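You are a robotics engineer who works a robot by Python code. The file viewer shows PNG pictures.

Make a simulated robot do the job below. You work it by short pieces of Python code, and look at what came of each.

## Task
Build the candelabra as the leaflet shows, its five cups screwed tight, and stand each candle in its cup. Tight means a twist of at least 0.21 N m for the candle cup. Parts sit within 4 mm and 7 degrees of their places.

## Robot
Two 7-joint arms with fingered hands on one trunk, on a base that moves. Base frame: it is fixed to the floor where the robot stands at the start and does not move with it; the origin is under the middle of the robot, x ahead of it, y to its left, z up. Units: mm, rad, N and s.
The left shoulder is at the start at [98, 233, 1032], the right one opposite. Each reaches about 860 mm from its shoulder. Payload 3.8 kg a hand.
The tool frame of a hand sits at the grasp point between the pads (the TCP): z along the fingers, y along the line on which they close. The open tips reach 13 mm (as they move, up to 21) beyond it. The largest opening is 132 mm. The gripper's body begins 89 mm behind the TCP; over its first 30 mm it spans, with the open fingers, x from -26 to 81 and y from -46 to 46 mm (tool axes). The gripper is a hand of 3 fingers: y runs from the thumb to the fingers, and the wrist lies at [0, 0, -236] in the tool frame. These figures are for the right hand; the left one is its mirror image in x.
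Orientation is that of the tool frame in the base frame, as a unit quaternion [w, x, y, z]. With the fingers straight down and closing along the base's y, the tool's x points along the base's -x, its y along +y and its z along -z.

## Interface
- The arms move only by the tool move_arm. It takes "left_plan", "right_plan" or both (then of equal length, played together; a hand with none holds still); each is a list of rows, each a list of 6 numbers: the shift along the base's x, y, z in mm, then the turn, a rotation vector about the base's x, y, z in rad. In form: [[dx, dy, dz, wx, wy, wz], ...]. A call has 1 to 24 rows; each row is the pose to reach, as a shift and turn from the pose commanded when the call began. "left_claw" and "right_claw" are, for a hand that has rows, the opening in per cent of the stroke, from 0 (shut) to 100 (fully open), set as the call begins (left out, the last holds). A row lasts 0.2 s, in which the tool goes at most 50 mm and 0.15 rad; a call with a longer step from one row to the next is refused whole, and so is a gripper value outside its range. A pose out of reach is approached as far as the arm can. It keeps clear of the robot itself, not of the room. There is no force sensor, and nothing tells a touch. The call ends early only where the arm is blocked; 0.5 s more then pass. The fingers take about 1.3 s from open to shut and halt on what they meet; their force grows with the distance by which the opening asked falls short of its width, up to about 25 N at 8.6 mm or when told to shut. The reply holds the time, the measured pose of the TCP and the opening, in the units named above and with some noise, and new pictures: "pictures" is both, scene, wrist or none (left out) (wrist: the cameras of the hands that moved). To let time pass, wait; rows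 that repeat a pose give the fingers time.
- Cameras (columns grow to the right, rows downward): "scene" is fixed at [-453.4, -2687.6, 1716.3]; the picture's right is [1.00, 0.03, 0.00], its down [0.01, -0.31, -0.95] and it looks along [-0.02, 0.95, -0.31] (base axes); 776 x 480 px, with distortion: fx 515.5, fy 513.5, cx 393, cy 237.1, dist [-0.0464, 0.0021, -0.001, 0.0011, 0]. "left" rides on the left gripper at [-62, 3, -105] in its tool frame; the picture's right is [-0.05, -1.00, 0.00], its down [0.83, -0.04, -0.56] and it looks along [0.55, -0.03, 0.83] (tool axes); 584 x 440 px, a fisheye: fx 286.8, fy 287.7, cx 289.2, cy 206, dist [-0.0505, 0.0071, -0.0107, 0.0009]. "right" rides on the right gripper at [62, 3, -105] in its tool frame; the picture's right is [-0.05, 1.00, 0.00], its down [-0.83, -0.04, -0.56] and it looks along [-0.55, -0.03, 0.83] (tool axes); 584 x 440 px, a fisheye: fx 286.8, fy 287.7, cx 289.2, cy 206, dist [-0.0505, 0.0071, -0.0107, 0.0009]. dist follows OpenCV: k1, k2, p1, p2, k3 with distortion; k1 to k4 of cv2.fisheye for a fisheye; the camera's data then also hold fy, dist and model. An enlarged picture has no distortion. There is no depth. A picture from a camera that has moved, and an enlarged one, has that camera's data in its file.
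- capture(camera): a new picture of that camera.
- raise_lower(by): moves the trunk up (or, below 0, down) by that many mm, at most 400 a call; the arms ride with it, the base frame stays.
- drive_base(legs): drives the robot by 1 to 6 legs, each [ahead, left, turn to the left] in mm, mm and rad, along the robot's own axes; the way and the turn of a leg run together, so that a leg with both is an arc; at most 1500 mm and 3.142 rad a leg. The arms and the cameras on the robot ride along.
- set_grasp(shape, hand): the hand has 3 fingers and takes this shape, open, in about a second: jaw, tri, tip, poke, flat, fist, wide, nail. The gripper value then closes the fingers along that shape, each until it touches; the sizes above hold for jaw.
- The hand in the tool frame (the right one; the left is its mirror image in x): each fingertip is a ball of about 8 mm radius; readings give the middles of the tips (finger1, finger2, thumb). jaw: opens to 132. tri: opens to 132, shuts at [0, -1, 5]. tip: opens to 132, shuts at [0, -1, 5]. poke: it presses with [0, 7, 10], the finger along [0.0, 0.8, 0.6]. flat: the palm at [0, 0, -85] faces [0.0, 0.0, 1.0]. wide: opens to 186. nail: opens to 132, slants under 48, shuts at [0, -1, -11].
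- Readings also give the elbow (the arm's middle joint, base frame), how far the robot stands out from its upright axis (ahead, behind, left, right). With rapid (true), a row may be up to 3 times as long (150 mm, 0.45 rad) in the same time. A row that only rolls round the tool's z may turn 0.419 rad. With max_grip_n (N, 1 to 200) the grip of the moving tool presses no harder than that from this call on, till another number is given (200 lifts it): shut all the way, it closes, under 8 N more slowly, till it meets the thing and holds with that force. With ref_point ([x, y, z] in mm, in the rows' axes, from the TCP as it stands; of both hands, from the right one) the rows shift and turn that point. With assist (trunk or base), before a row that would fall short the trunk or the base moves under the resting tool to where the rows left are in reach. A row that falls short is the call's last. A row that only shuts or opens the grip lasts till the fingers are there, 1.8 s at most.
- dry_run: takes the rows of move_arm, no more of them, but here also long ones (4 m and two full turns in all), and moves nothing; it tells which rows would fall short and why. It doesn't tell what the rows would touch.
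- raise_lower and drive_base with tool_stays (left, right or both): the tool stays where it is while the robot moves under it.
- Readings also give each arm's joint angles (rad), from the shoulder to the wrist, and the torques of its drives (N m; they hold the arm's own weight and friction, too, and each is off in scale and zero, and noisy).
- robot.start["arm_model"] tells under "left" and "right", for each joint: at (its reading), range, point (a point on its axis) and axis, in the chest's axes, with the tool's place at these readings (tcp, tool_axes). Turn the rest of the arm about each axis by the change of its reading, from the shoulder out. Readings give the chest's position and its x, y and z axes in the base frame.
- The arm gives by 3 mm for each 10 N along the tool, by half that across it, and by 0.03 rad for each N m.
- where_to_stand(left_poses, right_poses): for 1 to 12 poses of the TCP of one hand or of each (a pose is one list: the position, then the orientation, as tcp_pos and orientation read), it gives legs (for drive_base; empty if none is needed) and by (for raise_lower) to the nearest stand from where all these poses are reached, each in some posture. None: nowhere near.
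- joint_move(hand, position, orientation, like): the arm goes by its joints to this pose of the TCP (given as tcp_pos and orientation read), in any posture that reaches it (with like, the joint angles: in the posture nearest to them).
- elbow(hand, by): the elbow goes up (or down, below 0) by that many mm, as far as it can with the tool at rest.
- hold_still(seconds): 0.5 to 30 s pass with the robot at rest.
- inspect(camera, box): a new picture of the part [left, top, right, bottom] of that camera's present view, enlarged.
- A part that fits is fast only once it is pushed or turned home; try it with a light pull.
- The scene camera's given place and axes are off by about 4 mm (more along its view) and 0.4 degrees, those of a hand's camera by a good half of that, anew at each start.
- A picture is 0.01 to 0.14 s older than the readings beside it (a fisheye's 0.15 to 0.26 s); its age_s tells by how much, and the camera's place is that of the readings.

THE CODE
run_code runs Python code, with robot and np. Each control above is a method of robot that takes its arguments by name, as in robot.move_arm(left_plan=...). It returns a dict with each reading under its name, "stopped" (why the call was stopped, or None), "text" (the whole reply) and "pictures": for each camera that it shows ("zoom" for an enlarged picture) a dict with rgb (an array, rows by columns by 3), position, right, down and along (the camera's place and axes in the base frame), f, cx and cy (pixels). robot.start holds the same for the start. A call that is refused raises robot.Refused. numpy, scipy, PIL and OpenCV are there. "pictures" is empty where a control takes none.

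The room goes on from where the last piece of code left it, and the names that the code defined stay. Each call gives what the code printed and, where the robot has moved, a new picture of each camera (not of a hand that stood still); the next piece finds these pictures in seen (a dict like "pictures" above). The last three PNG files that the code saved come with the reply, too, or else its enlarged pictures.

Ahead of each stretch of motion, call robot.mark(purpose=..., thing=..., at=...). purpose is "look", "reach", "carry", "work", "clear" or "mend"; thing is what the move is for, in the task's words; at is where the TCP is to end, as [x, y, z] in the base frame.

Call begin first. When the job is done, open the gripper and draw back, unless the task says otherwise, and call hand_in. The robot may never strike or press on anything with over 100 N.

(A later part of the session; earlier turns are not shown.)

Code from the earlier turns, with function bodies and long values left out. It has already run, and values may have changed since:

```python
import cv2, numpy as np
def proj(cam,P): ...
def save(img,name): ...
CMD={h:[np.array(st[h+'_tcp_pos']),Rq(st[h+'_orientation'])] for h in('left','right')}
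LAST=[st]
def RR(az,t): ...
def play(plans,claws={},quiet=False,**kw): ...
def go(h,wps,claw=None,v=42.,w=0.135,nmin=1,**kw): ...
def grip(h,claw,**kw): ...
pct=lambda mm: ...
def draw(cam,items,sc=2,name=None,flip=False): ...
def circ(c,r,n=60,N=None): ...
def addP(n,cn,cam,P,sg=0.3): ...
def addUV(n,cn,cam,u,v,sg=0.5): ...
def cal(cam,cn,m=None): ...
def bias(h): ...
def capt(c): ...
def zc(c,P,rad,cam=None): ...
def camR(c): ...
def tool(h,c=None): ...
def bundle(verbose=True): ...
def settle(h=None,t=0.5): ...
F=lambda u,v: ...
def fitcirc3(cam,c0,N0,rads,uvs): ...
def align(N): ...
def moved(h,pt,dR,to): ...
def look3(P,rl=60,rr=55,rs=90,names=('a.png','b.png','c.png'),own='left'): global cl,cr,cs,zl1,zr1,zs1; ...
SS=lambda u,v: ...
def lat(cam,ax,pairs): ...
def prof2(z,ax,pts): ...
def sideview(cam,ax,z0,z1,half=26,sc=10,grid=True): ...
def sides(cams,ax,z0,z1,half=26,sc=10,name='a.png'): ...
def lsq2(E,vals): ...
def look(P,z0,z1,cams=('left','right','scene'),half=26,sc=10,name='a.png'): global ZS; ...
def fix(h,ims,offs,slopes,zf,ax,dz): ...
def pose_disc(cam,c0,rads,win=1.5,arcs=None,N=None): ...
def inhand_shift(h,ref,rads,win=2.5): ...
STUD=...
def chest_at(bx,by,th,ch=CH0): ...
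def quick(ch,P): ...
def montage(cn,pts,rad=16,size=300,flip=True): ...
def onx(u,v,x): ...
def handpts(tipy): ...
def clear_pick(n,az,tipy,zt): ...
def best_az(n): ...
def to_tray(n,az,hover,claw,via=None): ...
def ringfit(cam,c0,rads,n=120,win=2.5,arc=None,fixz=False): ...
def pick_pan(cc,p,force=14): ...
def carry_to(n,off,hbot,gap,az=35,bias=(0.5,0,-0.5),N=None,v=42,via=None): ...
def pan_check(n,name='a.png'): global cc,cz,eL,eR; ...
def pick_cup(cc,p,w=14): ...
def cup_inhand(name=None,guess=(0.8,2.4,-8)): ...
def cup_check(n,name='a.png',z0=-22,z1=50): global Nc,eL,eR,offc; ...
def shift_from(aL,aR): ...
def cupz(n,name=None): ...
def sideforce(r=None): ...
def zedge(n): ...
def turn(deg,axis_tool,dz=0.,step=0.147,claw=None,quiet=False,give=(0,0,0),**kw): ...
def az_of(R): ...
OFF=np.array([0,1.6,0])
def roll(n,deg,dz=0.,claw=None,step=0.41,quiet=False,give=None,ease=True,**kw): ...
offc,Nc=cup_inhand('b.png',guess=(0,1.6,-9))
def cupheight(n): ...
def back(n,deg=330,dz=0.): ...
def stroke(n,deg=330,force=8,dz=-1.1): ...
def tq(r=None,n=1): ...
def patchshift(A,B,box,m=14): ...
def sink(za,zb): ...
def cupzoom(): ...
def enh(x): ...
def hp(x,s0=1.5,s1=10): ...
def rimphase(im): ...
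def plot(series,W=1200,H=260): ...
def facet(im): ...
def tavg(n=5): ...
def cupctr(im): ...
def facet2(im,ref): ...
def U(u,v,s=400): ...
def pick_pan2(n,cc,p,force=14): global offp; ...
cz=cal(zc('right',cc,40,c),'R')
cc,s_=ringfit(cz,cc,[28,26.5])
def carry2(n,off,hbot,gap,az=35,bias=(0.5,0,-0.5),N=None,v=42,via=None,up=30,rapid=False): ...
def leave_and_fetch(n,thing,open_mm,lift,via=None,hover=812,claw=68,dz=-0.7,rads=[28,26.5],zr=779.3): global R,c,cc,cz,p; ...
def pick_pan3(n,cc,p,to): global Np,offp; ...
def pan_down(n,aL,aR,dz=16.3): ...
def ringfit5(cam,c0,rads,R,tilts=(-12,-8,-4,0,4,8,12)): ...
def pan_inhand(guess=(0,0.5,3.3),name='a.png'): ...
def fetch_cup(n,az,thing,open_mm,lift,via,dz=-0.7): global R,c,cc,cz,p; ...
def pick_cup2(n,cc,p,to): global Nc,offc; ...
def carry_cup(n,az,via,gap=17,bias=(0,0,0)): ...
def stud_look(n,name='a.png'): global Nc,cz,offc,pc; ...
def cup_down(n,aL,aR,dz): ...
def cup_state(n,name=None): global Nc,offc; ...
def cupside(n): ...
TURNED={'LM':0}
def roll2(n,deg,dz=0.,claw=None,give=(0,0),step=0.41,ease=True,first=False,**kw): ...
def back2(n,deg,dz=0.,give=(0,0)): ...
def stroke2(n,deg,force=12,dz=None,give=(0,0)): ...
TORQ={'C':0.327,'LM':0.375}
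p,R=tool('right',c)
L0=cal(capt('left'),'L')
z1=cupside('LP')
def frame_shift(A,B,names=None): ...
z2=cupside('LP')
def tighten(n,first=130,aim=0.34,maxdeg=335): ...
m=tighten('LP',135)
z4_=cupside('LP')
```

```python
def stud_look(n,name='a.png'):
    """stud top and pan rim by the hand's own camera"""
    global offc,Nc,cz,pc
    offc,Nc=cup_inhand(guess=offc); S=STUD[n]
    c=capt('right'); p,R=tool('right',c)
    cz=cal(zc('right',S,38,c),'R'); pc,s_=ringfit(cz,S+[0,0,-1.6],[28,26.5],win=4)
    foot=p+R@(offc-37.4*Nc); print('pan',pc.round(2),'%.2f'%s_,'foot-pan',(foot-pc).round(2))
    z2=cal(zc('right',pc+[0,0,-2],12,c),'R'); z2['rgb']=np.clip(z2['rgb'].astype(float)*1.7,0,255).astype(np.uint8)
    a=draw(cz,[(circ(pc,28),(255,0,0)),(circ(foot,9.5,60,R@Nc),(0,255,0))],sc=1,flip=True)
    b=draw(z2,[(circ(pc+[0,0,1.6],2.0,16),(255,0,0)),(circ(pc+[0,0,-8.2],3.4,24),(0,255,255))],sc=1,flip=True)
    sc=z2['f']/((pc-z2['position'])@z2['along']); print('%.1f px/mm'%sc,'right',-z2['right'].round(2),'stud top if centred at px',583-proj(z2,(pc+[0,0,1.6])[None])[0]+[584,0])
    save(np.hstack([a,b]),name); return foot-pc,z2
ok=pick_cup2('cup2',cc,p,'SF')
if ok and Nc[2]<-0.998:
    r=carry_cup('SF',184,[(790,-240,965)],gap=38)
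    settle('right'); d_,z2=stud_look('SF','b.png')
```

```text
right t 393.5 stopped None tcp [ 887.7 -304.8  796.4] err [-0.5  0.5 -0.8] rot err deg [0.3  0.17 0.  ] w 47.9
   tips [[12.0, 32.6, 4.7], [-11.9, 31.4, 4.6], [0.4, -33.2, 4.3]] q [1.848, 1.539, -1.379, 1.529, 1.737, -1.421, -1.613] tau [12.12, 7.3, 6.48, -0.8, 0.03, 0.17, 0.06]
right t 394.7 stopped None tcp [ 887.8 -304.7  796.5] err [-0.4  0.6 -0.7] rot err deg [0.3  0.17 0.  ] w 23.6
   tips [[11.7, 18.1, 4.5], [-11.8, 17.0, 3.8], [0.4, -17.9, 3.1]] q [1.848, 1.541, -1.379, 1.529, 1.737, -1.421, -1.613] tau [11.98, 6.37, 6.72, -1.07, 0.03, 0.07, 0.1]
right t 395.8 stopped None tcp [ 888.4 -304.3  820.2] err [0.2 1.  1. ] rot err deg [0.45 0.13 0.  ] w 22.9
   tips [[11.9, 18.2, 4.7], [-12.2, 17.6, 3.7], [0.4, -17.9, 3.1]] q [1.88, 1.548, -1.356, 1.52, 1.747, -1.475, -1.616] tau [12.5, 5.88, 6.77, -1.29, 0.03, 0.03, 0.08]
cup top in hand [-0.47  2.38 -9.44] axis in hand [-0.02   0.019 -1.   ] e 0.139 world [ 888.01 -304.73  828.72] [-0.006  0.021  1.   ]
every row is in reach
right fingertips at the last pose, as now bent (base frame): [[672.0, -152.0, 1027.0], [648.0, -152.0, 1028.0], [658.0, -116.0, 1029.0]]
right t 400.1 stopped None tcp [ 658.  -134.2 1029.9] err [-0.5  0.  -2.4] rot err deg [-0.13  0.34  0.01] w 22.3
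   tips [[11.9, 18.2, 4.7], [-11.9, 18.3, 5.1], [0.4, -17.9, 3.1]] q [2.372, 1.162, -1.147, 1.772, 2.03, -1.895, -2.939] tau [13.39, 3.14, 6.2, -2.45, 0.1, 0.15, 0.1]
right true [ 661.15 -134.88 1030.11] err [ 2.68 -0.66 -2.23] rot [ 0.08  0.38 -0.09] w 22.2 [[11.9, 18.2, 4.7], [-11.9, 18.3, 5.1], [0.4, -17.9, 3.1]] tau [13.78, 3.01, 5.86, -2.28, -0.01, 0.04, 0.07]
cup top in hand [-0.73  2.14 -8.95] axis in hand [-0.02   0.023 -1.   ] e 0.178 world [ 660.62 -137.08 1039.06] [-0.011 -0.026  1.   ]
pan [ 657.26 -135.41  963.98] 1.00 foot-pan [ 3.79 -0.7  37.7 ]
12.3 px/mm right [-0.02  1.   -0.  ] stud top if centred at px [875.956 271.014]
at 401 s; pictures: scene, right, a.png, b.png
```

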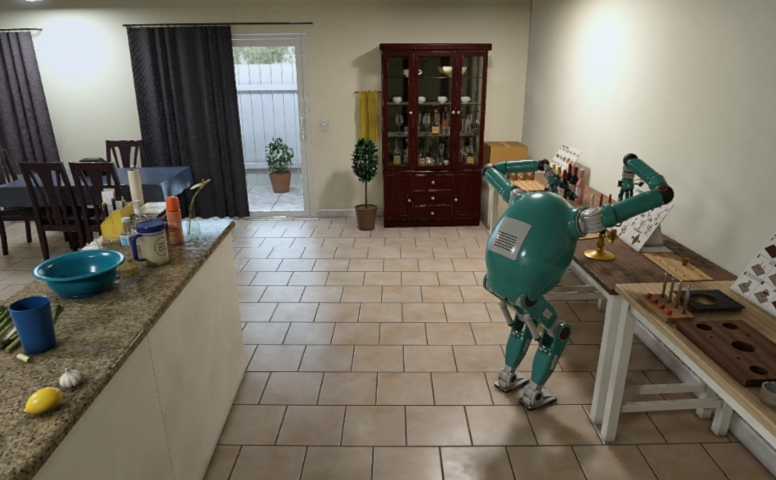

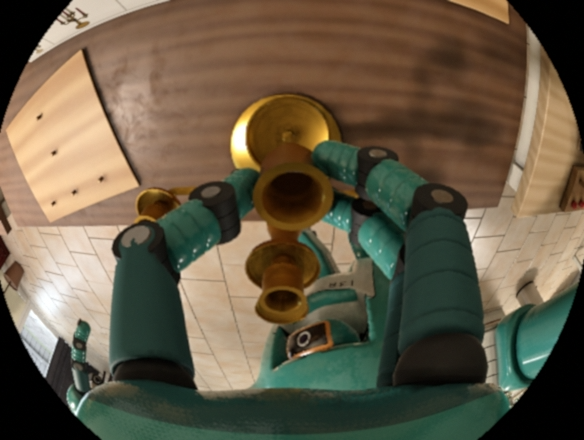

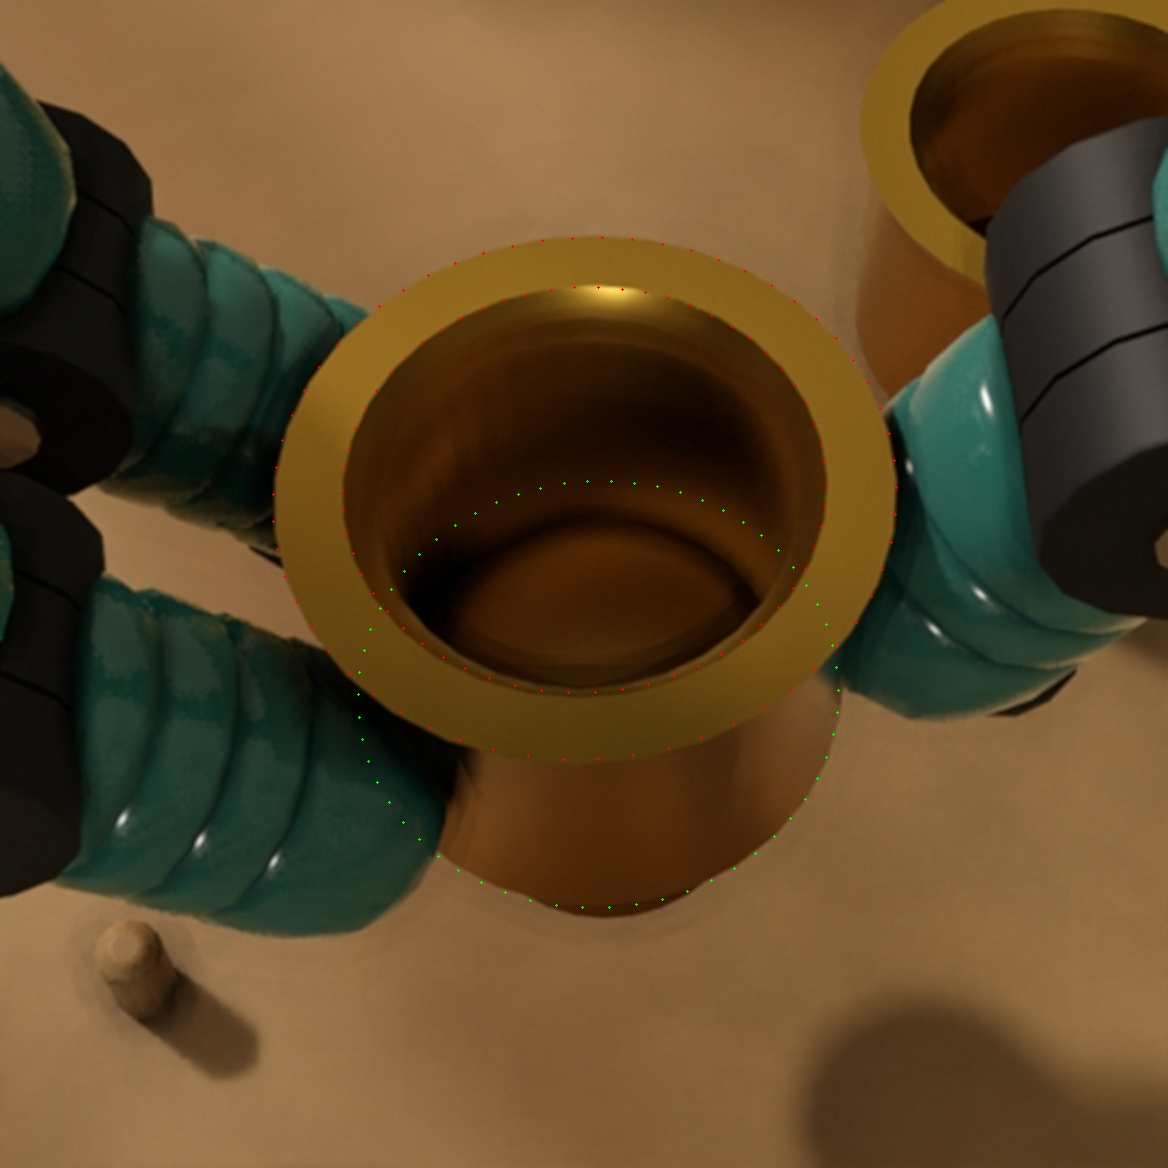

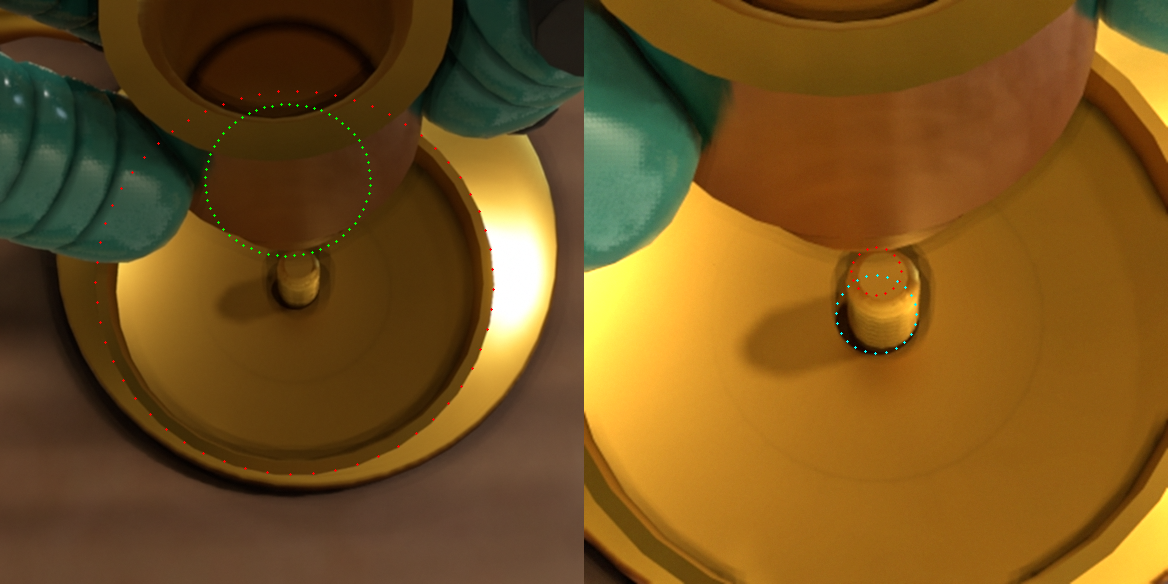

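```python
SOFF={'SF':np.array([0.35,0.53,0])}
p0,Rg=CMD['right']
r=go('right',[(p0+[-1.3,0.7,-33.6],Rg)],v=12)
settle('right'); d_=cup_check('SF')
```

```text
right t 401.6 stopped None tcp [ 660.1 -133.9  998.8] err [ 2.9 -0.4  0.1] rot err deg [-0.11 -0.12 -0.1 ] w 22.2
   tips [[11.9, 18.2, 4.7], [-11.9, 18.3, 5.1], [0.4, -17.9, 3.1]] q [2.325, 1.18, -1.173, 1.845, 1.993, -1.829, -2.92] tau [13.61, 3.28, 6.08, -2.04, -0.02, 0.13, 0.01]
right true [ 659.85 -134.22  997.72] err [ 2.68 -0.7  -1.03] rot [ 0.06 -0.17 -0.09] w 22.2 [[11.9, 18.2, 4.7], [-11.9, 18.3, 5.1], [0.4, -17.9, 3.1]] tau [13.57, 3.34, 6.2, -1.75, -0.03, 0.11, 0.09]
cup top in hand [-0.81  2.13 -8.85] axis in hand [-0.015  0.022 -1.   ] e 0.182 world [ 659.16 -136.41 1006.57] [-0.016 -0.024  1.   ]
pan rim [ 656.55 -135.45  963.34] 0.93 foot-pan [ 3.22 -0.04  5.25] along eR -0.16 along eL -2.13
eL [-0.671 -0.742] eR [-0.037  0.999]
at 402 s; pictures: scene, right, a.png
```

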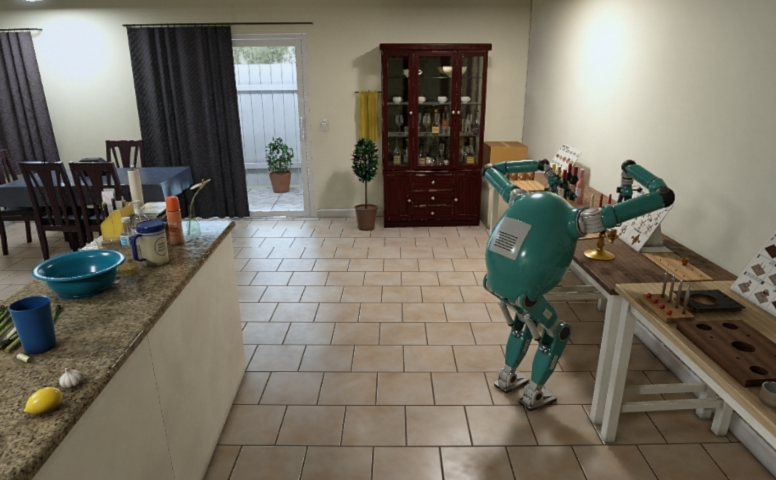

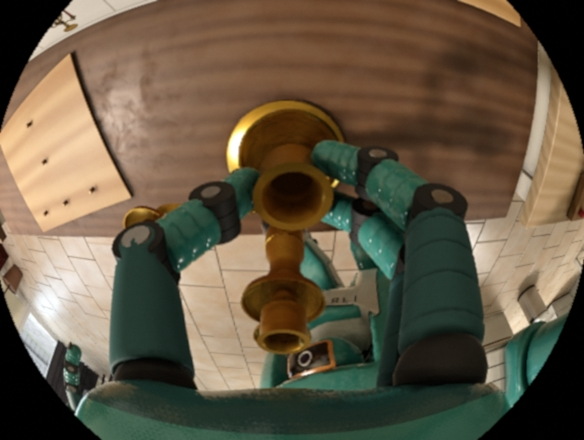

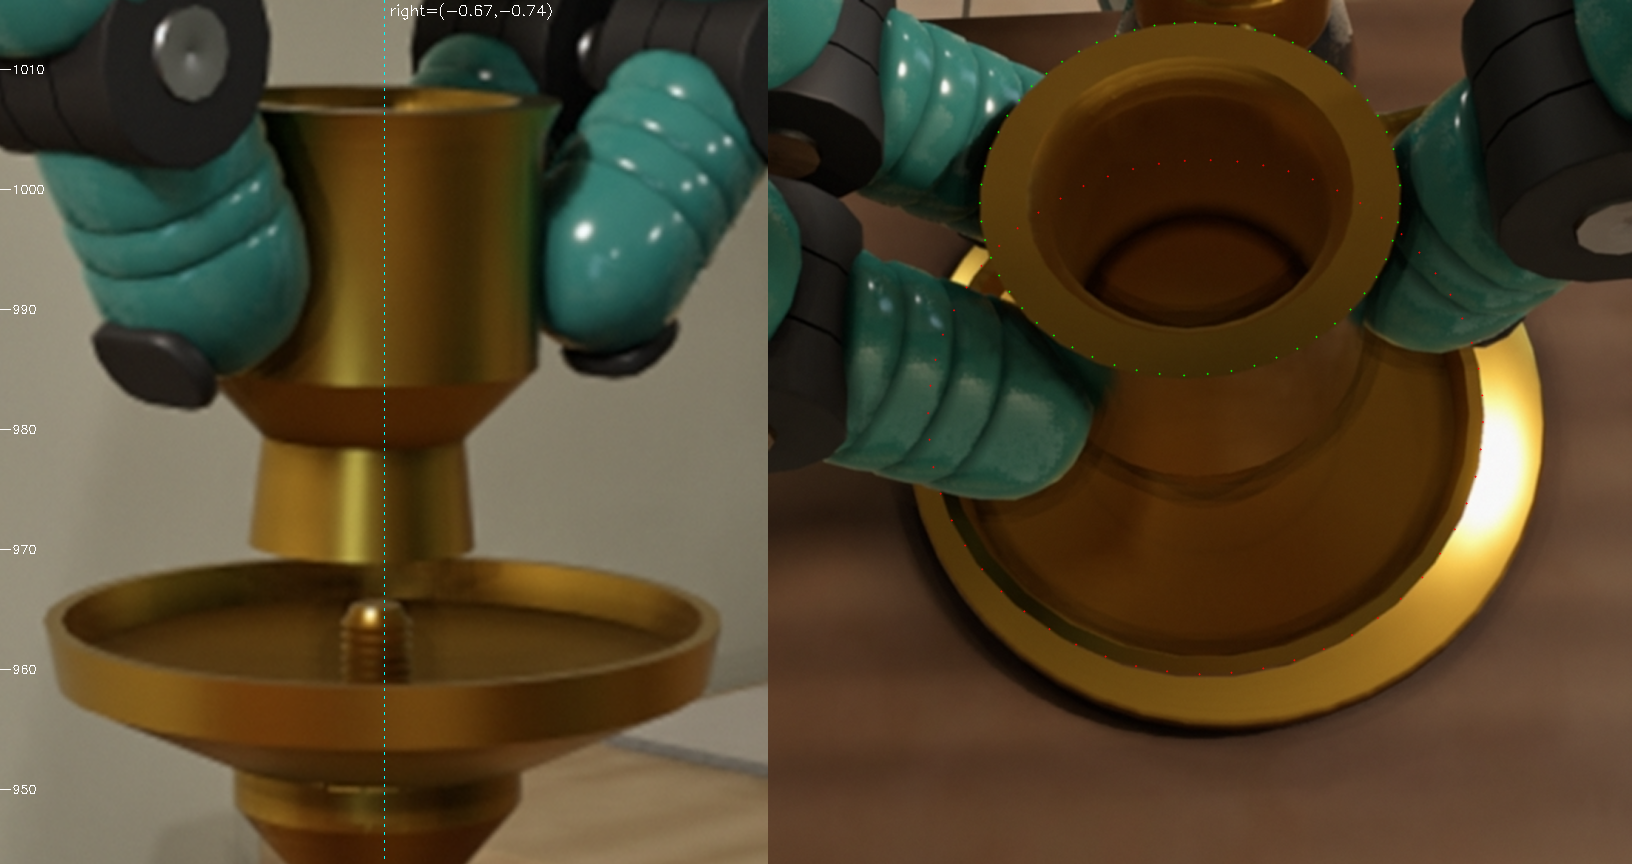

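```python
sft=shift_from(-1.25,-0.68); print(sft); p0,Rg=CMD['right']
r=play({'right':[(p0+sft*0.7+[0,0,-1],Rg),(p0+sft+[0,0,-2.2],Rg)]})
settle('right'); d_=cup_check('SF')
```

```text
[-2.512  0.587  0.   ]
right t 402.8 stopped None tcp [ 656.3 -133.1  997. ] err [ 1.6 -0.2  0.5] rot err deg [ 0.   -0.11 -0.1 ] w 22.2
   tips [[11.9, 18.2, 4.7], [-11.9, 18.3, 5.1], [0.4, -17.9, 3.1]] q [2.323, 1.176, -1.171, 1.855, 1.993, -1.822, -2.908] tau [13.57, 2.62, 6.37, -1.92, 0.02, 0.1, 0.11]
right true [ 656.09 -134.43  996.49] err [ 1.44 -1.5  -0.05] rot [ 0.04 -0.19 -0.1 ] w 22.2 [[11.9, 18.2, 4.7], [-11.9, 18.3, 5.1], [0.4, -17.9, 3.1]] tau [14.13, 2.88, 6.16, -1.98, 0.01, 0.04, 0.11]
cup top in hand [-0.78  2.14 -8.89] axis in hand [-0.014  0.022 -1.   ] e 0.165 world [ 655.44 -136.63 1005.38] [-0.016 -0.023  1.   ]
pan rim [ 659.55 -136.2   960.4 ] 0.77 foot-pan [-3.52  0.45  7.  ] along eR 0.58 along eL 2.03
eL [-0.671 -0.742] eR [-0.036  0.999]
at 403 s; pictures: scene, right, a.png
```

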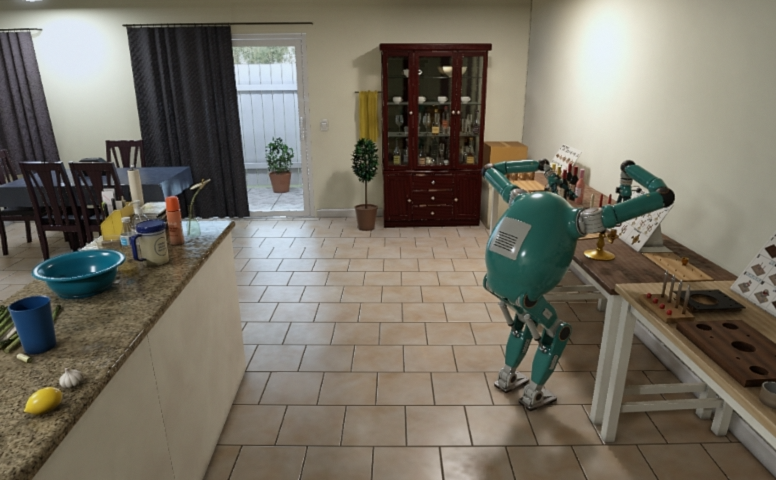

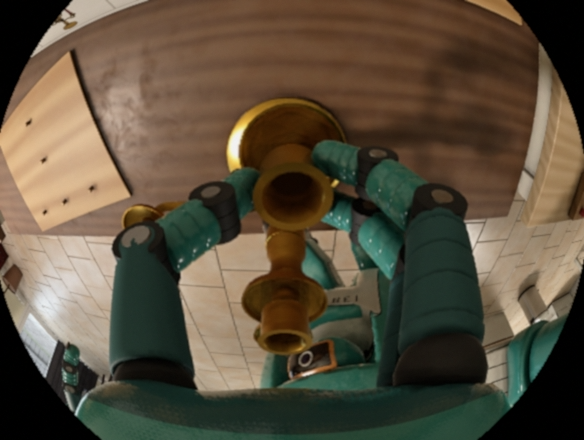

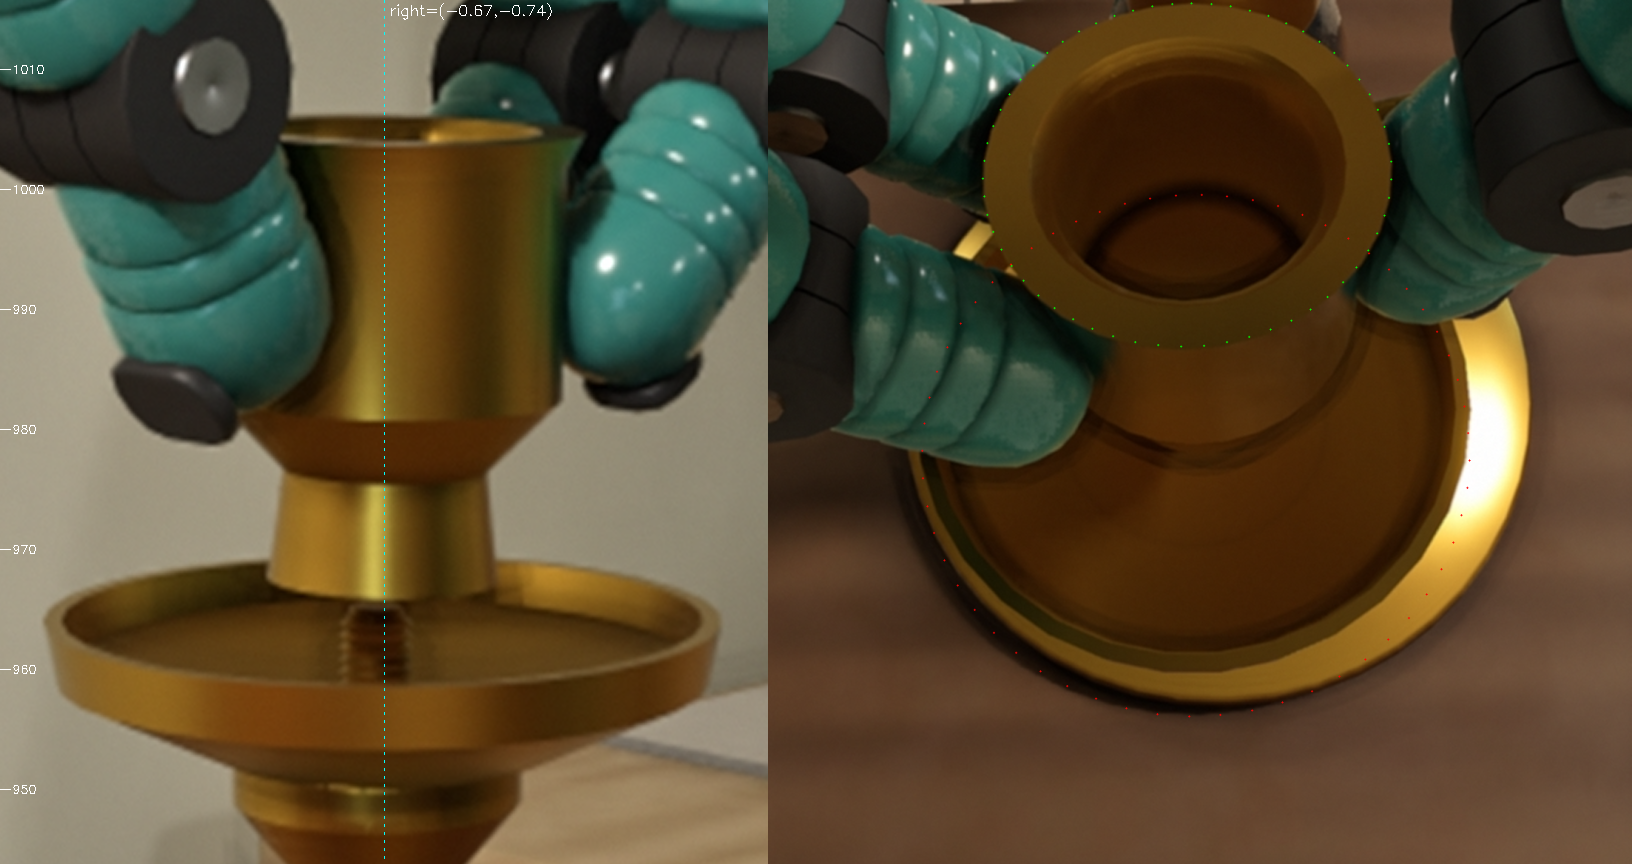

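```python
def foot_pan(n,guess,win=1.5,name='a.png'):
    global offc,Nc
    c=capt('right'); p,R=tool('right',c)
    g=p+R@np.array(offc); z1=cal(zc('right',g-[0,0,6],30,c),'R')
    ct,N,s=ringfit5(z1,g,[16.0,12.45],R,tilts=(0,)); ct,N,e=pose_disc(z1,ct,[16.0,12.45],win=0.5,N=N); offc,Nc=R.T@(ct-p),R.T@N
    cz=cal(zc('right',guess,36,c),'R'); pc,s_=ringfit(cz,guess,[28,26.5],win=win)
    foot=ct-37.4*N; print('cup',offc.round(2),Nc.round(3),'e %.2f'%e,'pan',pc.round(2),'%.2f'%s_,'foot-pan',(foot-pc).round(2))
    cz['rgb']=np.clip(cz['rgb']*1.6,0,255).astype(np.uint8)
    draw(cz,[(circ(pc,28),(255,0,0)),(circ(foot,9.5,40,N),(0,255,0)),(circ(ct-22*N,14.3,40,N),(0,255,255))],sc=2,flip=True,name=name)
    return foot-pc
d_=foot_pan('SF',np.array([656.3,-135.8,963.6]))
```

```text
cup [-0.78  2.16 -8.92] [-0.017  0.025 -1.   ] e 0.19 pan [ 656.46 -136.58  964.51] 1.02 foot-pan [-0.32  0.95  3.52]
at 403 s; pictures: a.png
```

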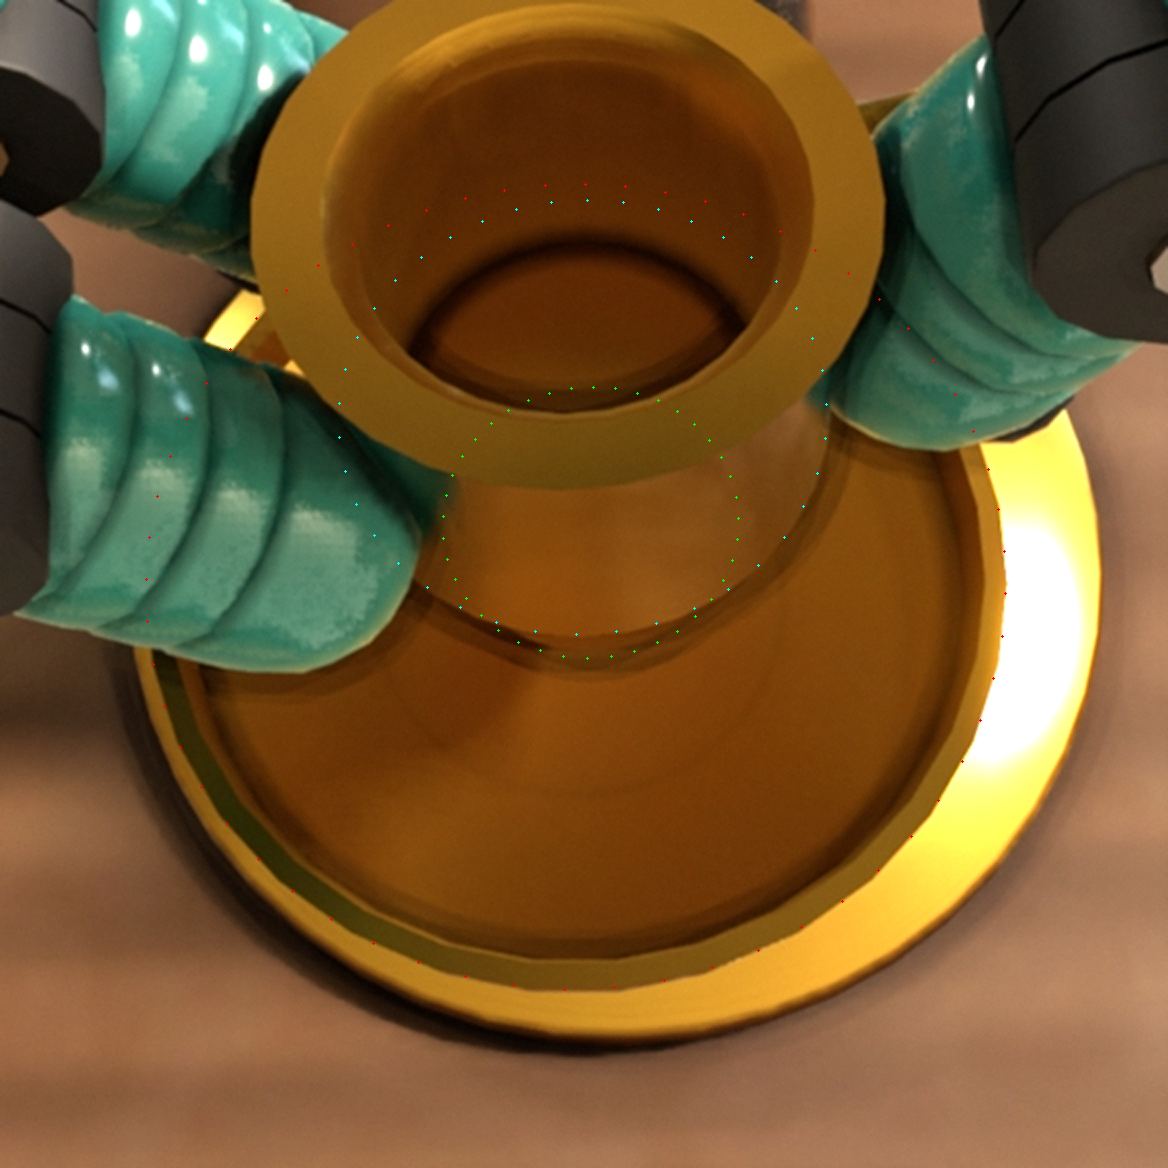

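```python
def cup_down2(n,sft,dz):
    p0,Rg=CMD['right']; a0=az_of(Rg)%360; ax0=p0+Rg@OFF; pl=[]
    for z,da in((0.3,0),(1.8,0),(4,3),(6.8,6),(dz,9)):
        Rk=RR(a0-da,0); pl.append((ax0+np.array(sft,float)+[0,0,-z]-Rk@OFF,Rk))
    r=play({'right':pl}); settle('right'); print(sideforce())
cup_down2('SF',[1.0,-0.35,0],9.4)
d_=foot_pan('SF',np.array([656.5,-136.2,964]),name=None); z0=cupside('SF'); save(z0,'a.png')
```

```text
right t 404.7 stopped None tcp [ 656.5 -132.5  986.7] err [ 0.6  0.8 -0.4] rot err deg [-0.   -0.11  0.3 ] w 22.0
   tips [[11.9, 18.2, 4.7], [-12.3, 16.8, 5.1], [0.4, -17.9, 3.1]] q [2.314, 1.182, -1.187, 1.868, 1.984, -1.803, -2.761] tau [14.38, 2.21, 6.34, -2.0, 0.26, 0.04, 0.07]
right true [ 659.05 -134.14  987.95] err [ 3.14 -0.85  0.8 ] rot [-0.01 -0.23  0.46] w 22.1 [[11.2, 18.5, 5.2], [-12.3, 16.8, 5.1], [-0.3, -18.7, 4.0]] tau [14.07, 2.86, 6.59, -1.8, 0.33, 0.3, 0.08]
(array([ 1.332, -0.354,  0.   ]), np.float64(0.009999999999999995))
cup [-0.53  1.51 -9.15] [-0.016 -0.007 -1.   ] e 0.15 pan [ 658.06 -136.1   964.52] 0.92 foot-pan [ 1.01  0.21 -4.82]
at 405 s; pictures: scene, right, a.png
```

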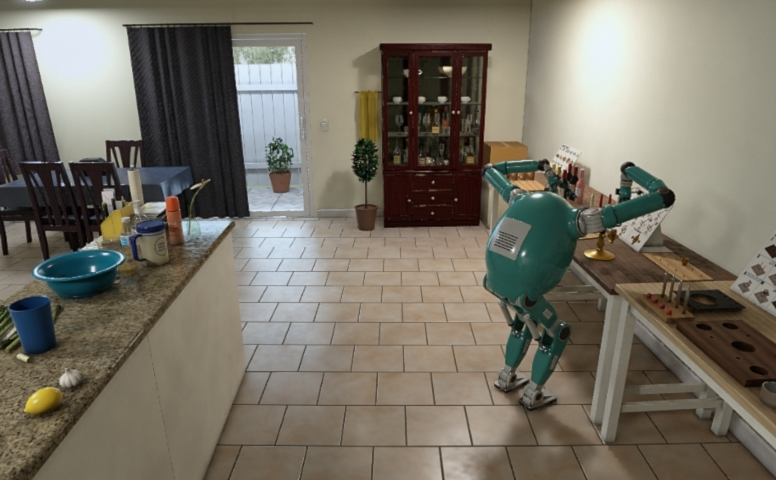

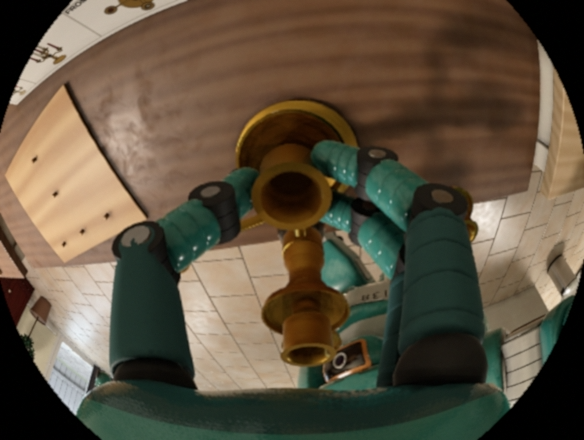

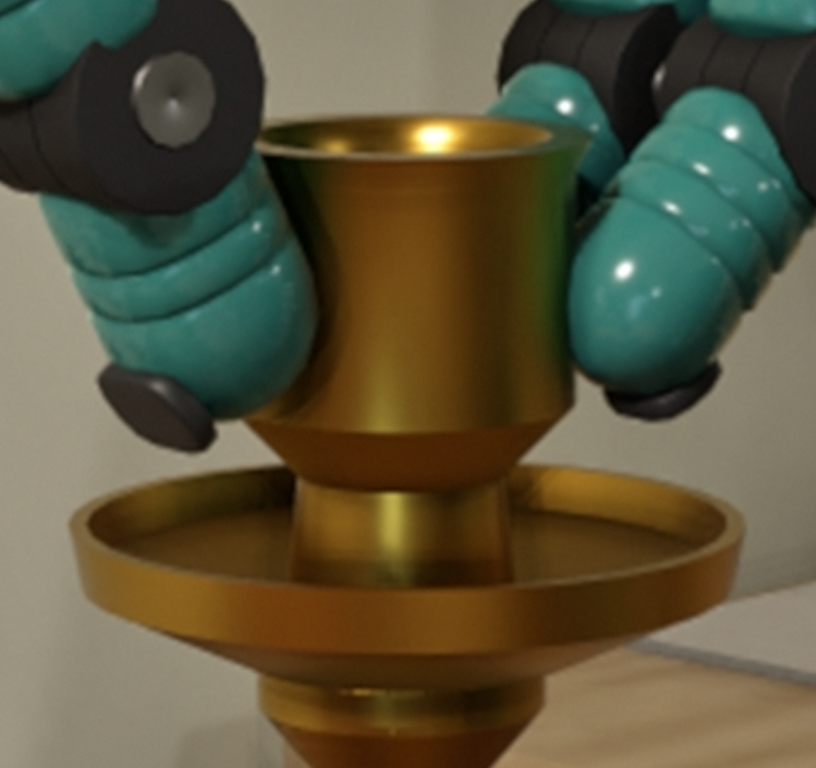

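```python
def cup_state(n,name=None):
    global offc,Nc
    c=capt('right'); p,R=tool('right',c); S=STUD[n]
    g=p+R@np.array(offc); cz=cal(zc('right',g-[0,0,6],30,c),'R'); ct,s1=ringfit(cz,g,[16.0,12.45],win=3)
    cp=cal(zc('right',np.r_[ct[:2],S[2]],40,c),'R'); pc,s2=ringfit(cp,np.r_[ct[:2],S[2]-1.4],[28,26.5],win=1)
    offc=R.T@(ct-p); print('cup top',ct.round(1),'over rim %.2f'%(ct[2]-pc[2]),'xy',(ct-pc)[:2].round(1),'in hand',offc.round(1),'%.2f %.2f'%(s1,s2))
    return ct,pc
robot.mark(purpose='work',thing='candle cup',at=[float(x) for x in CMD['right'][0]])
L0=cal(capt('left'),'L'); TURNED['SF']=9
r=roll2('SF',326,dz=-1.8,claw=0,give=(1.2,-0.4),max_grip_n=12); TURNED['SF']+=326
settle(); cup_state('SF'); z1=cupside('SF'); save(np.hstack([z0,z1]),'a.png'); print(frame_shift(L0,cal(capt('left'),'L')),sink(z0,z1))
```

```text
t 408.7 az -151 q7 2.79 err [ 0.9  0.9 -0. ] w 22.1 tq 0.03 F [ 0.8 -1.3] tips [18.3, 18.1, -18.7] None
cup top [ 657.8 -135.5  995.3] over rim 31.77 xy [0.5 0.7] in hand [-0.6  1.8 -9.5] 1.33 0.87
{'LP': (-0.1, -0.2), 'SN': (0.2, 0.0), 'SF': (0.1, -0.3)} (0.58, 0.97, 0.97)
at 409 s; pictures: scene, right, a.png
```

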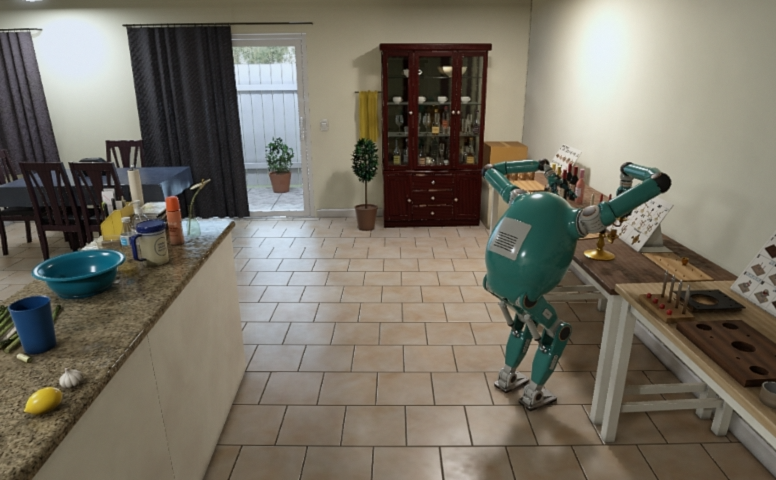

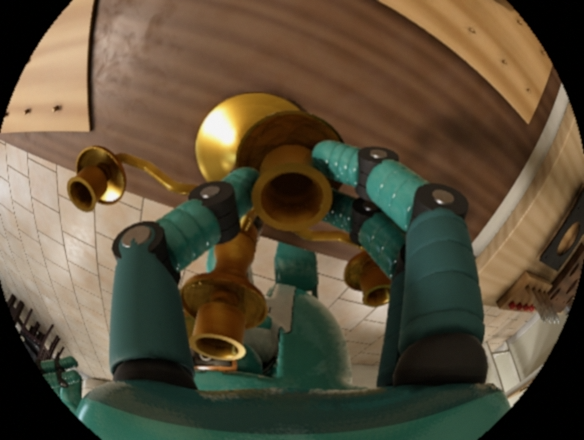

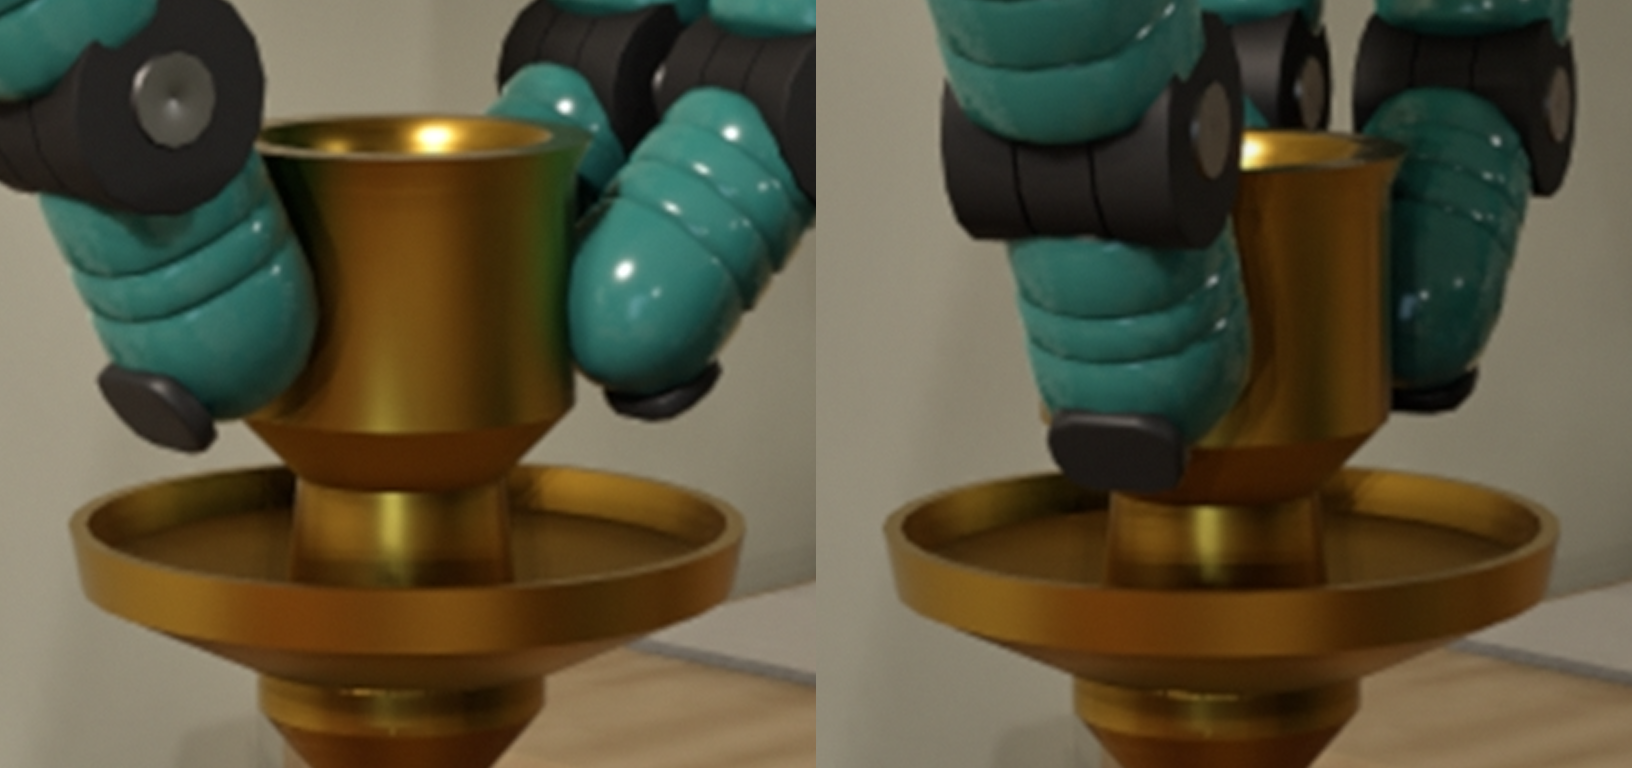

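```python
back2('SF',333,dz=1.0); stroke2('SF',340); settle(); cup_state('SF'); print(frame_shift(L0,cal(capt('left'),'L')))
if abs(sideforce()[0]).max()<6:
    back2('SF',340,dz=0.4); stroke2('SF',340); settle(); cup_state('SF'); print(frame_shift(L0,cal(capt('left'),'L')),TURNED)
z2=cupside('SF'); save(np.hstack([z1,z2]),'a.png')
```

```text
t 413.7 az -178 q7 -2.86 err [ 0.2  1.4 -0.9] w 39.9 tq 0.02 F [-0.5 -0.3] tips [27.8, 27.9, -28.8] None
t 418.9 az -158 q7 2.92 err [ 0.8 -0.4 -1. ] w 22.4 tq 0.00 F [-2.3  0.6] tips [17.7, 18.4, -19.4] None
cup top [ 656.5 -135.9  994.6] over rim 30.59 xy [0.5 0.6] in hand [ -1.4   1.3 -10.8] 1.33 0.87
{'LP': (0.1, 0.2), 'SN': (0.3, -0.0), 'SF': (-0.0, -0.0)}
t 423.8 az -178 q7 -2.87 err [ 0.2  1.5 -0.2] w 40.0 tq 0.01 F [-0.6  0.2] tips [28.5, 28.4, -29.2] None
t 428.7 az -158 q7 2.92 err [ 0.5  1.1 -0.4] w 22.7 tq -0.01 F [-2.5 -0.3] tips [19.0, 17.9, -19.1] None
cup top [ 656.4 -135.2  993.7] over rim 29.71 xy [0.4 0.6] in hand [-1.1  1.4 -9.4] 1.32 0.87
{'LP': (-0.0, -0.0), 'SN': (0.2, 0.0), 'SF': (0.2, -0.1)} {'LM': 1168, 'LP': 1165, 'SF': 1015}
at 429 s; pictures: scene, right, a.png
```

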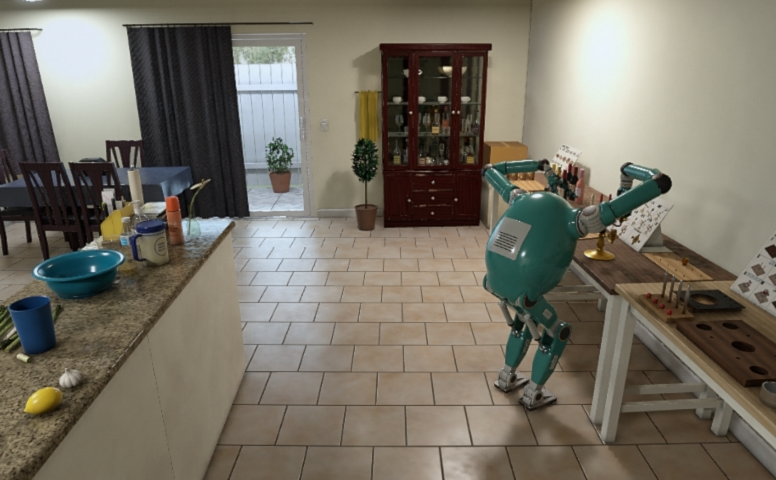

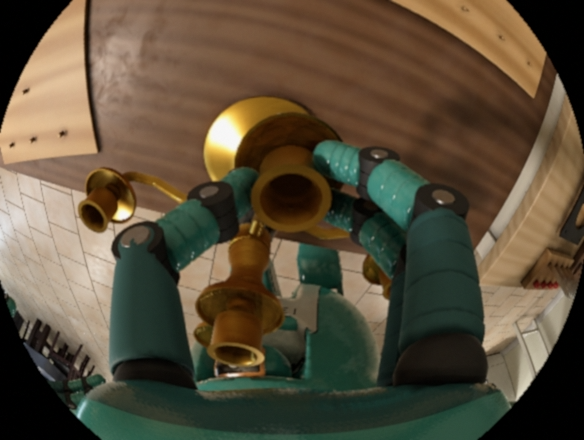

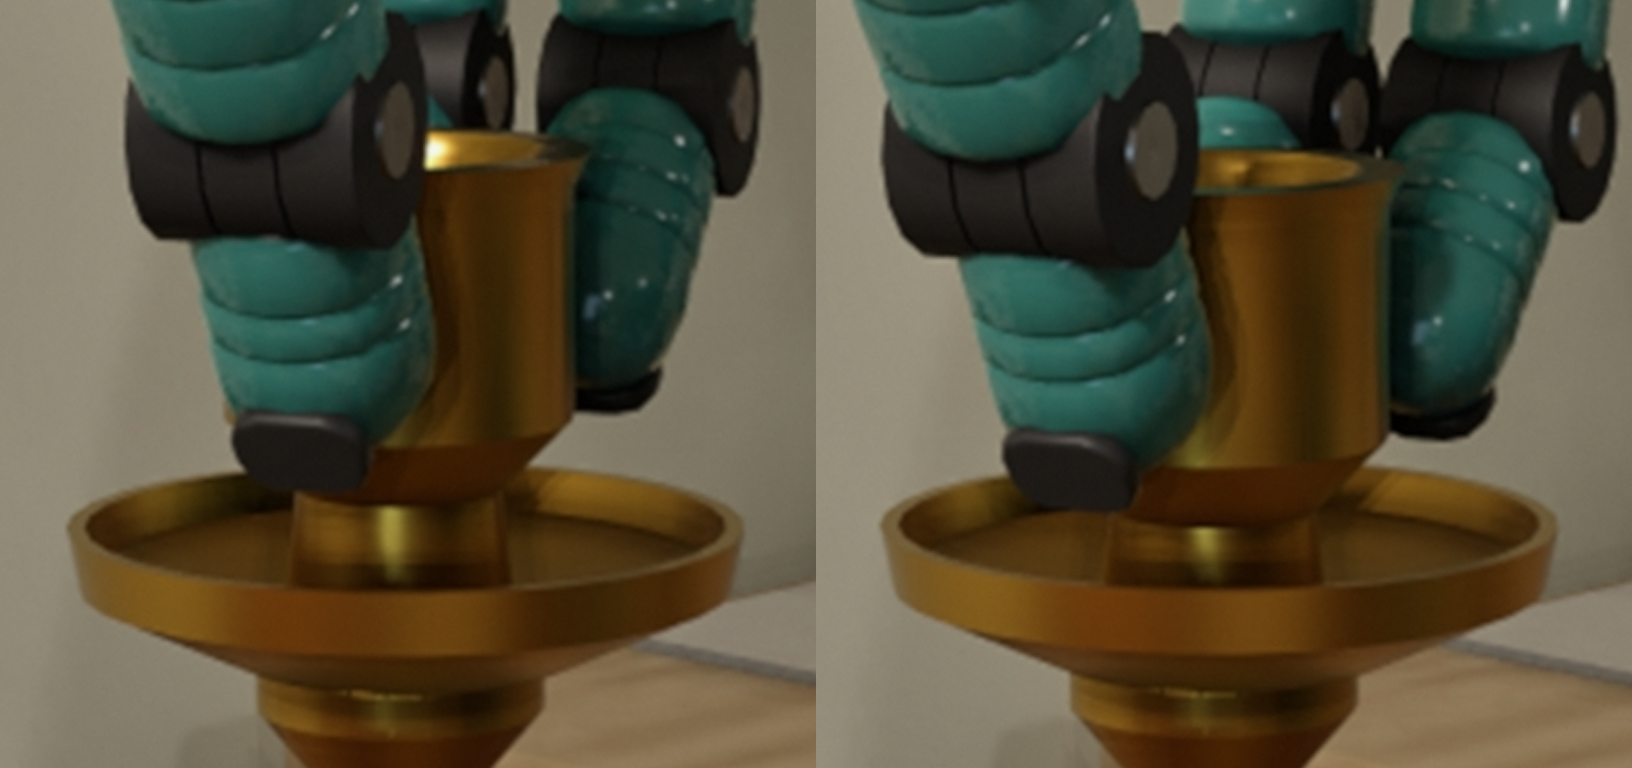

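```python
back2('SF',340,dz=0.4,give=(-0.3,0)); m=tighten('SF',146); TORQ['SF']=m; cup_state('SF'); z4_=cupside('SF'); save(np.hstack([z2,z4_]),'a.png')
```

```text
t 433.8 az -178 q7 -2.85 err [ 0.5 -0.3 -0.6] w 39.9 tq 0.00 F [-0.2  0.3] tips [28.2, 28.3, -29.1] None
t 436.9 az 36 q7 -0.38 err [ 2.3  0.7 -0.8] w 21.9 tq 0.34 F [ 2.5 -2.5] tips [18.3, 17.5, -18.1] None
   turned 1161 torque 0.338 [0.34 0.35 0.31 0.35] {'LP': (0.1, -0.2), 'SN': (0.3, -0.4), 'SF': (-0.2, -0.0)}
cup top [ 658.7 -136.3  994.5] over rim 29.29 xy [-0.   0.4] in hand [-1.   1.5 -9.7] 1.81 0.87
at 438 s; pictures: scene, right, a.png
```

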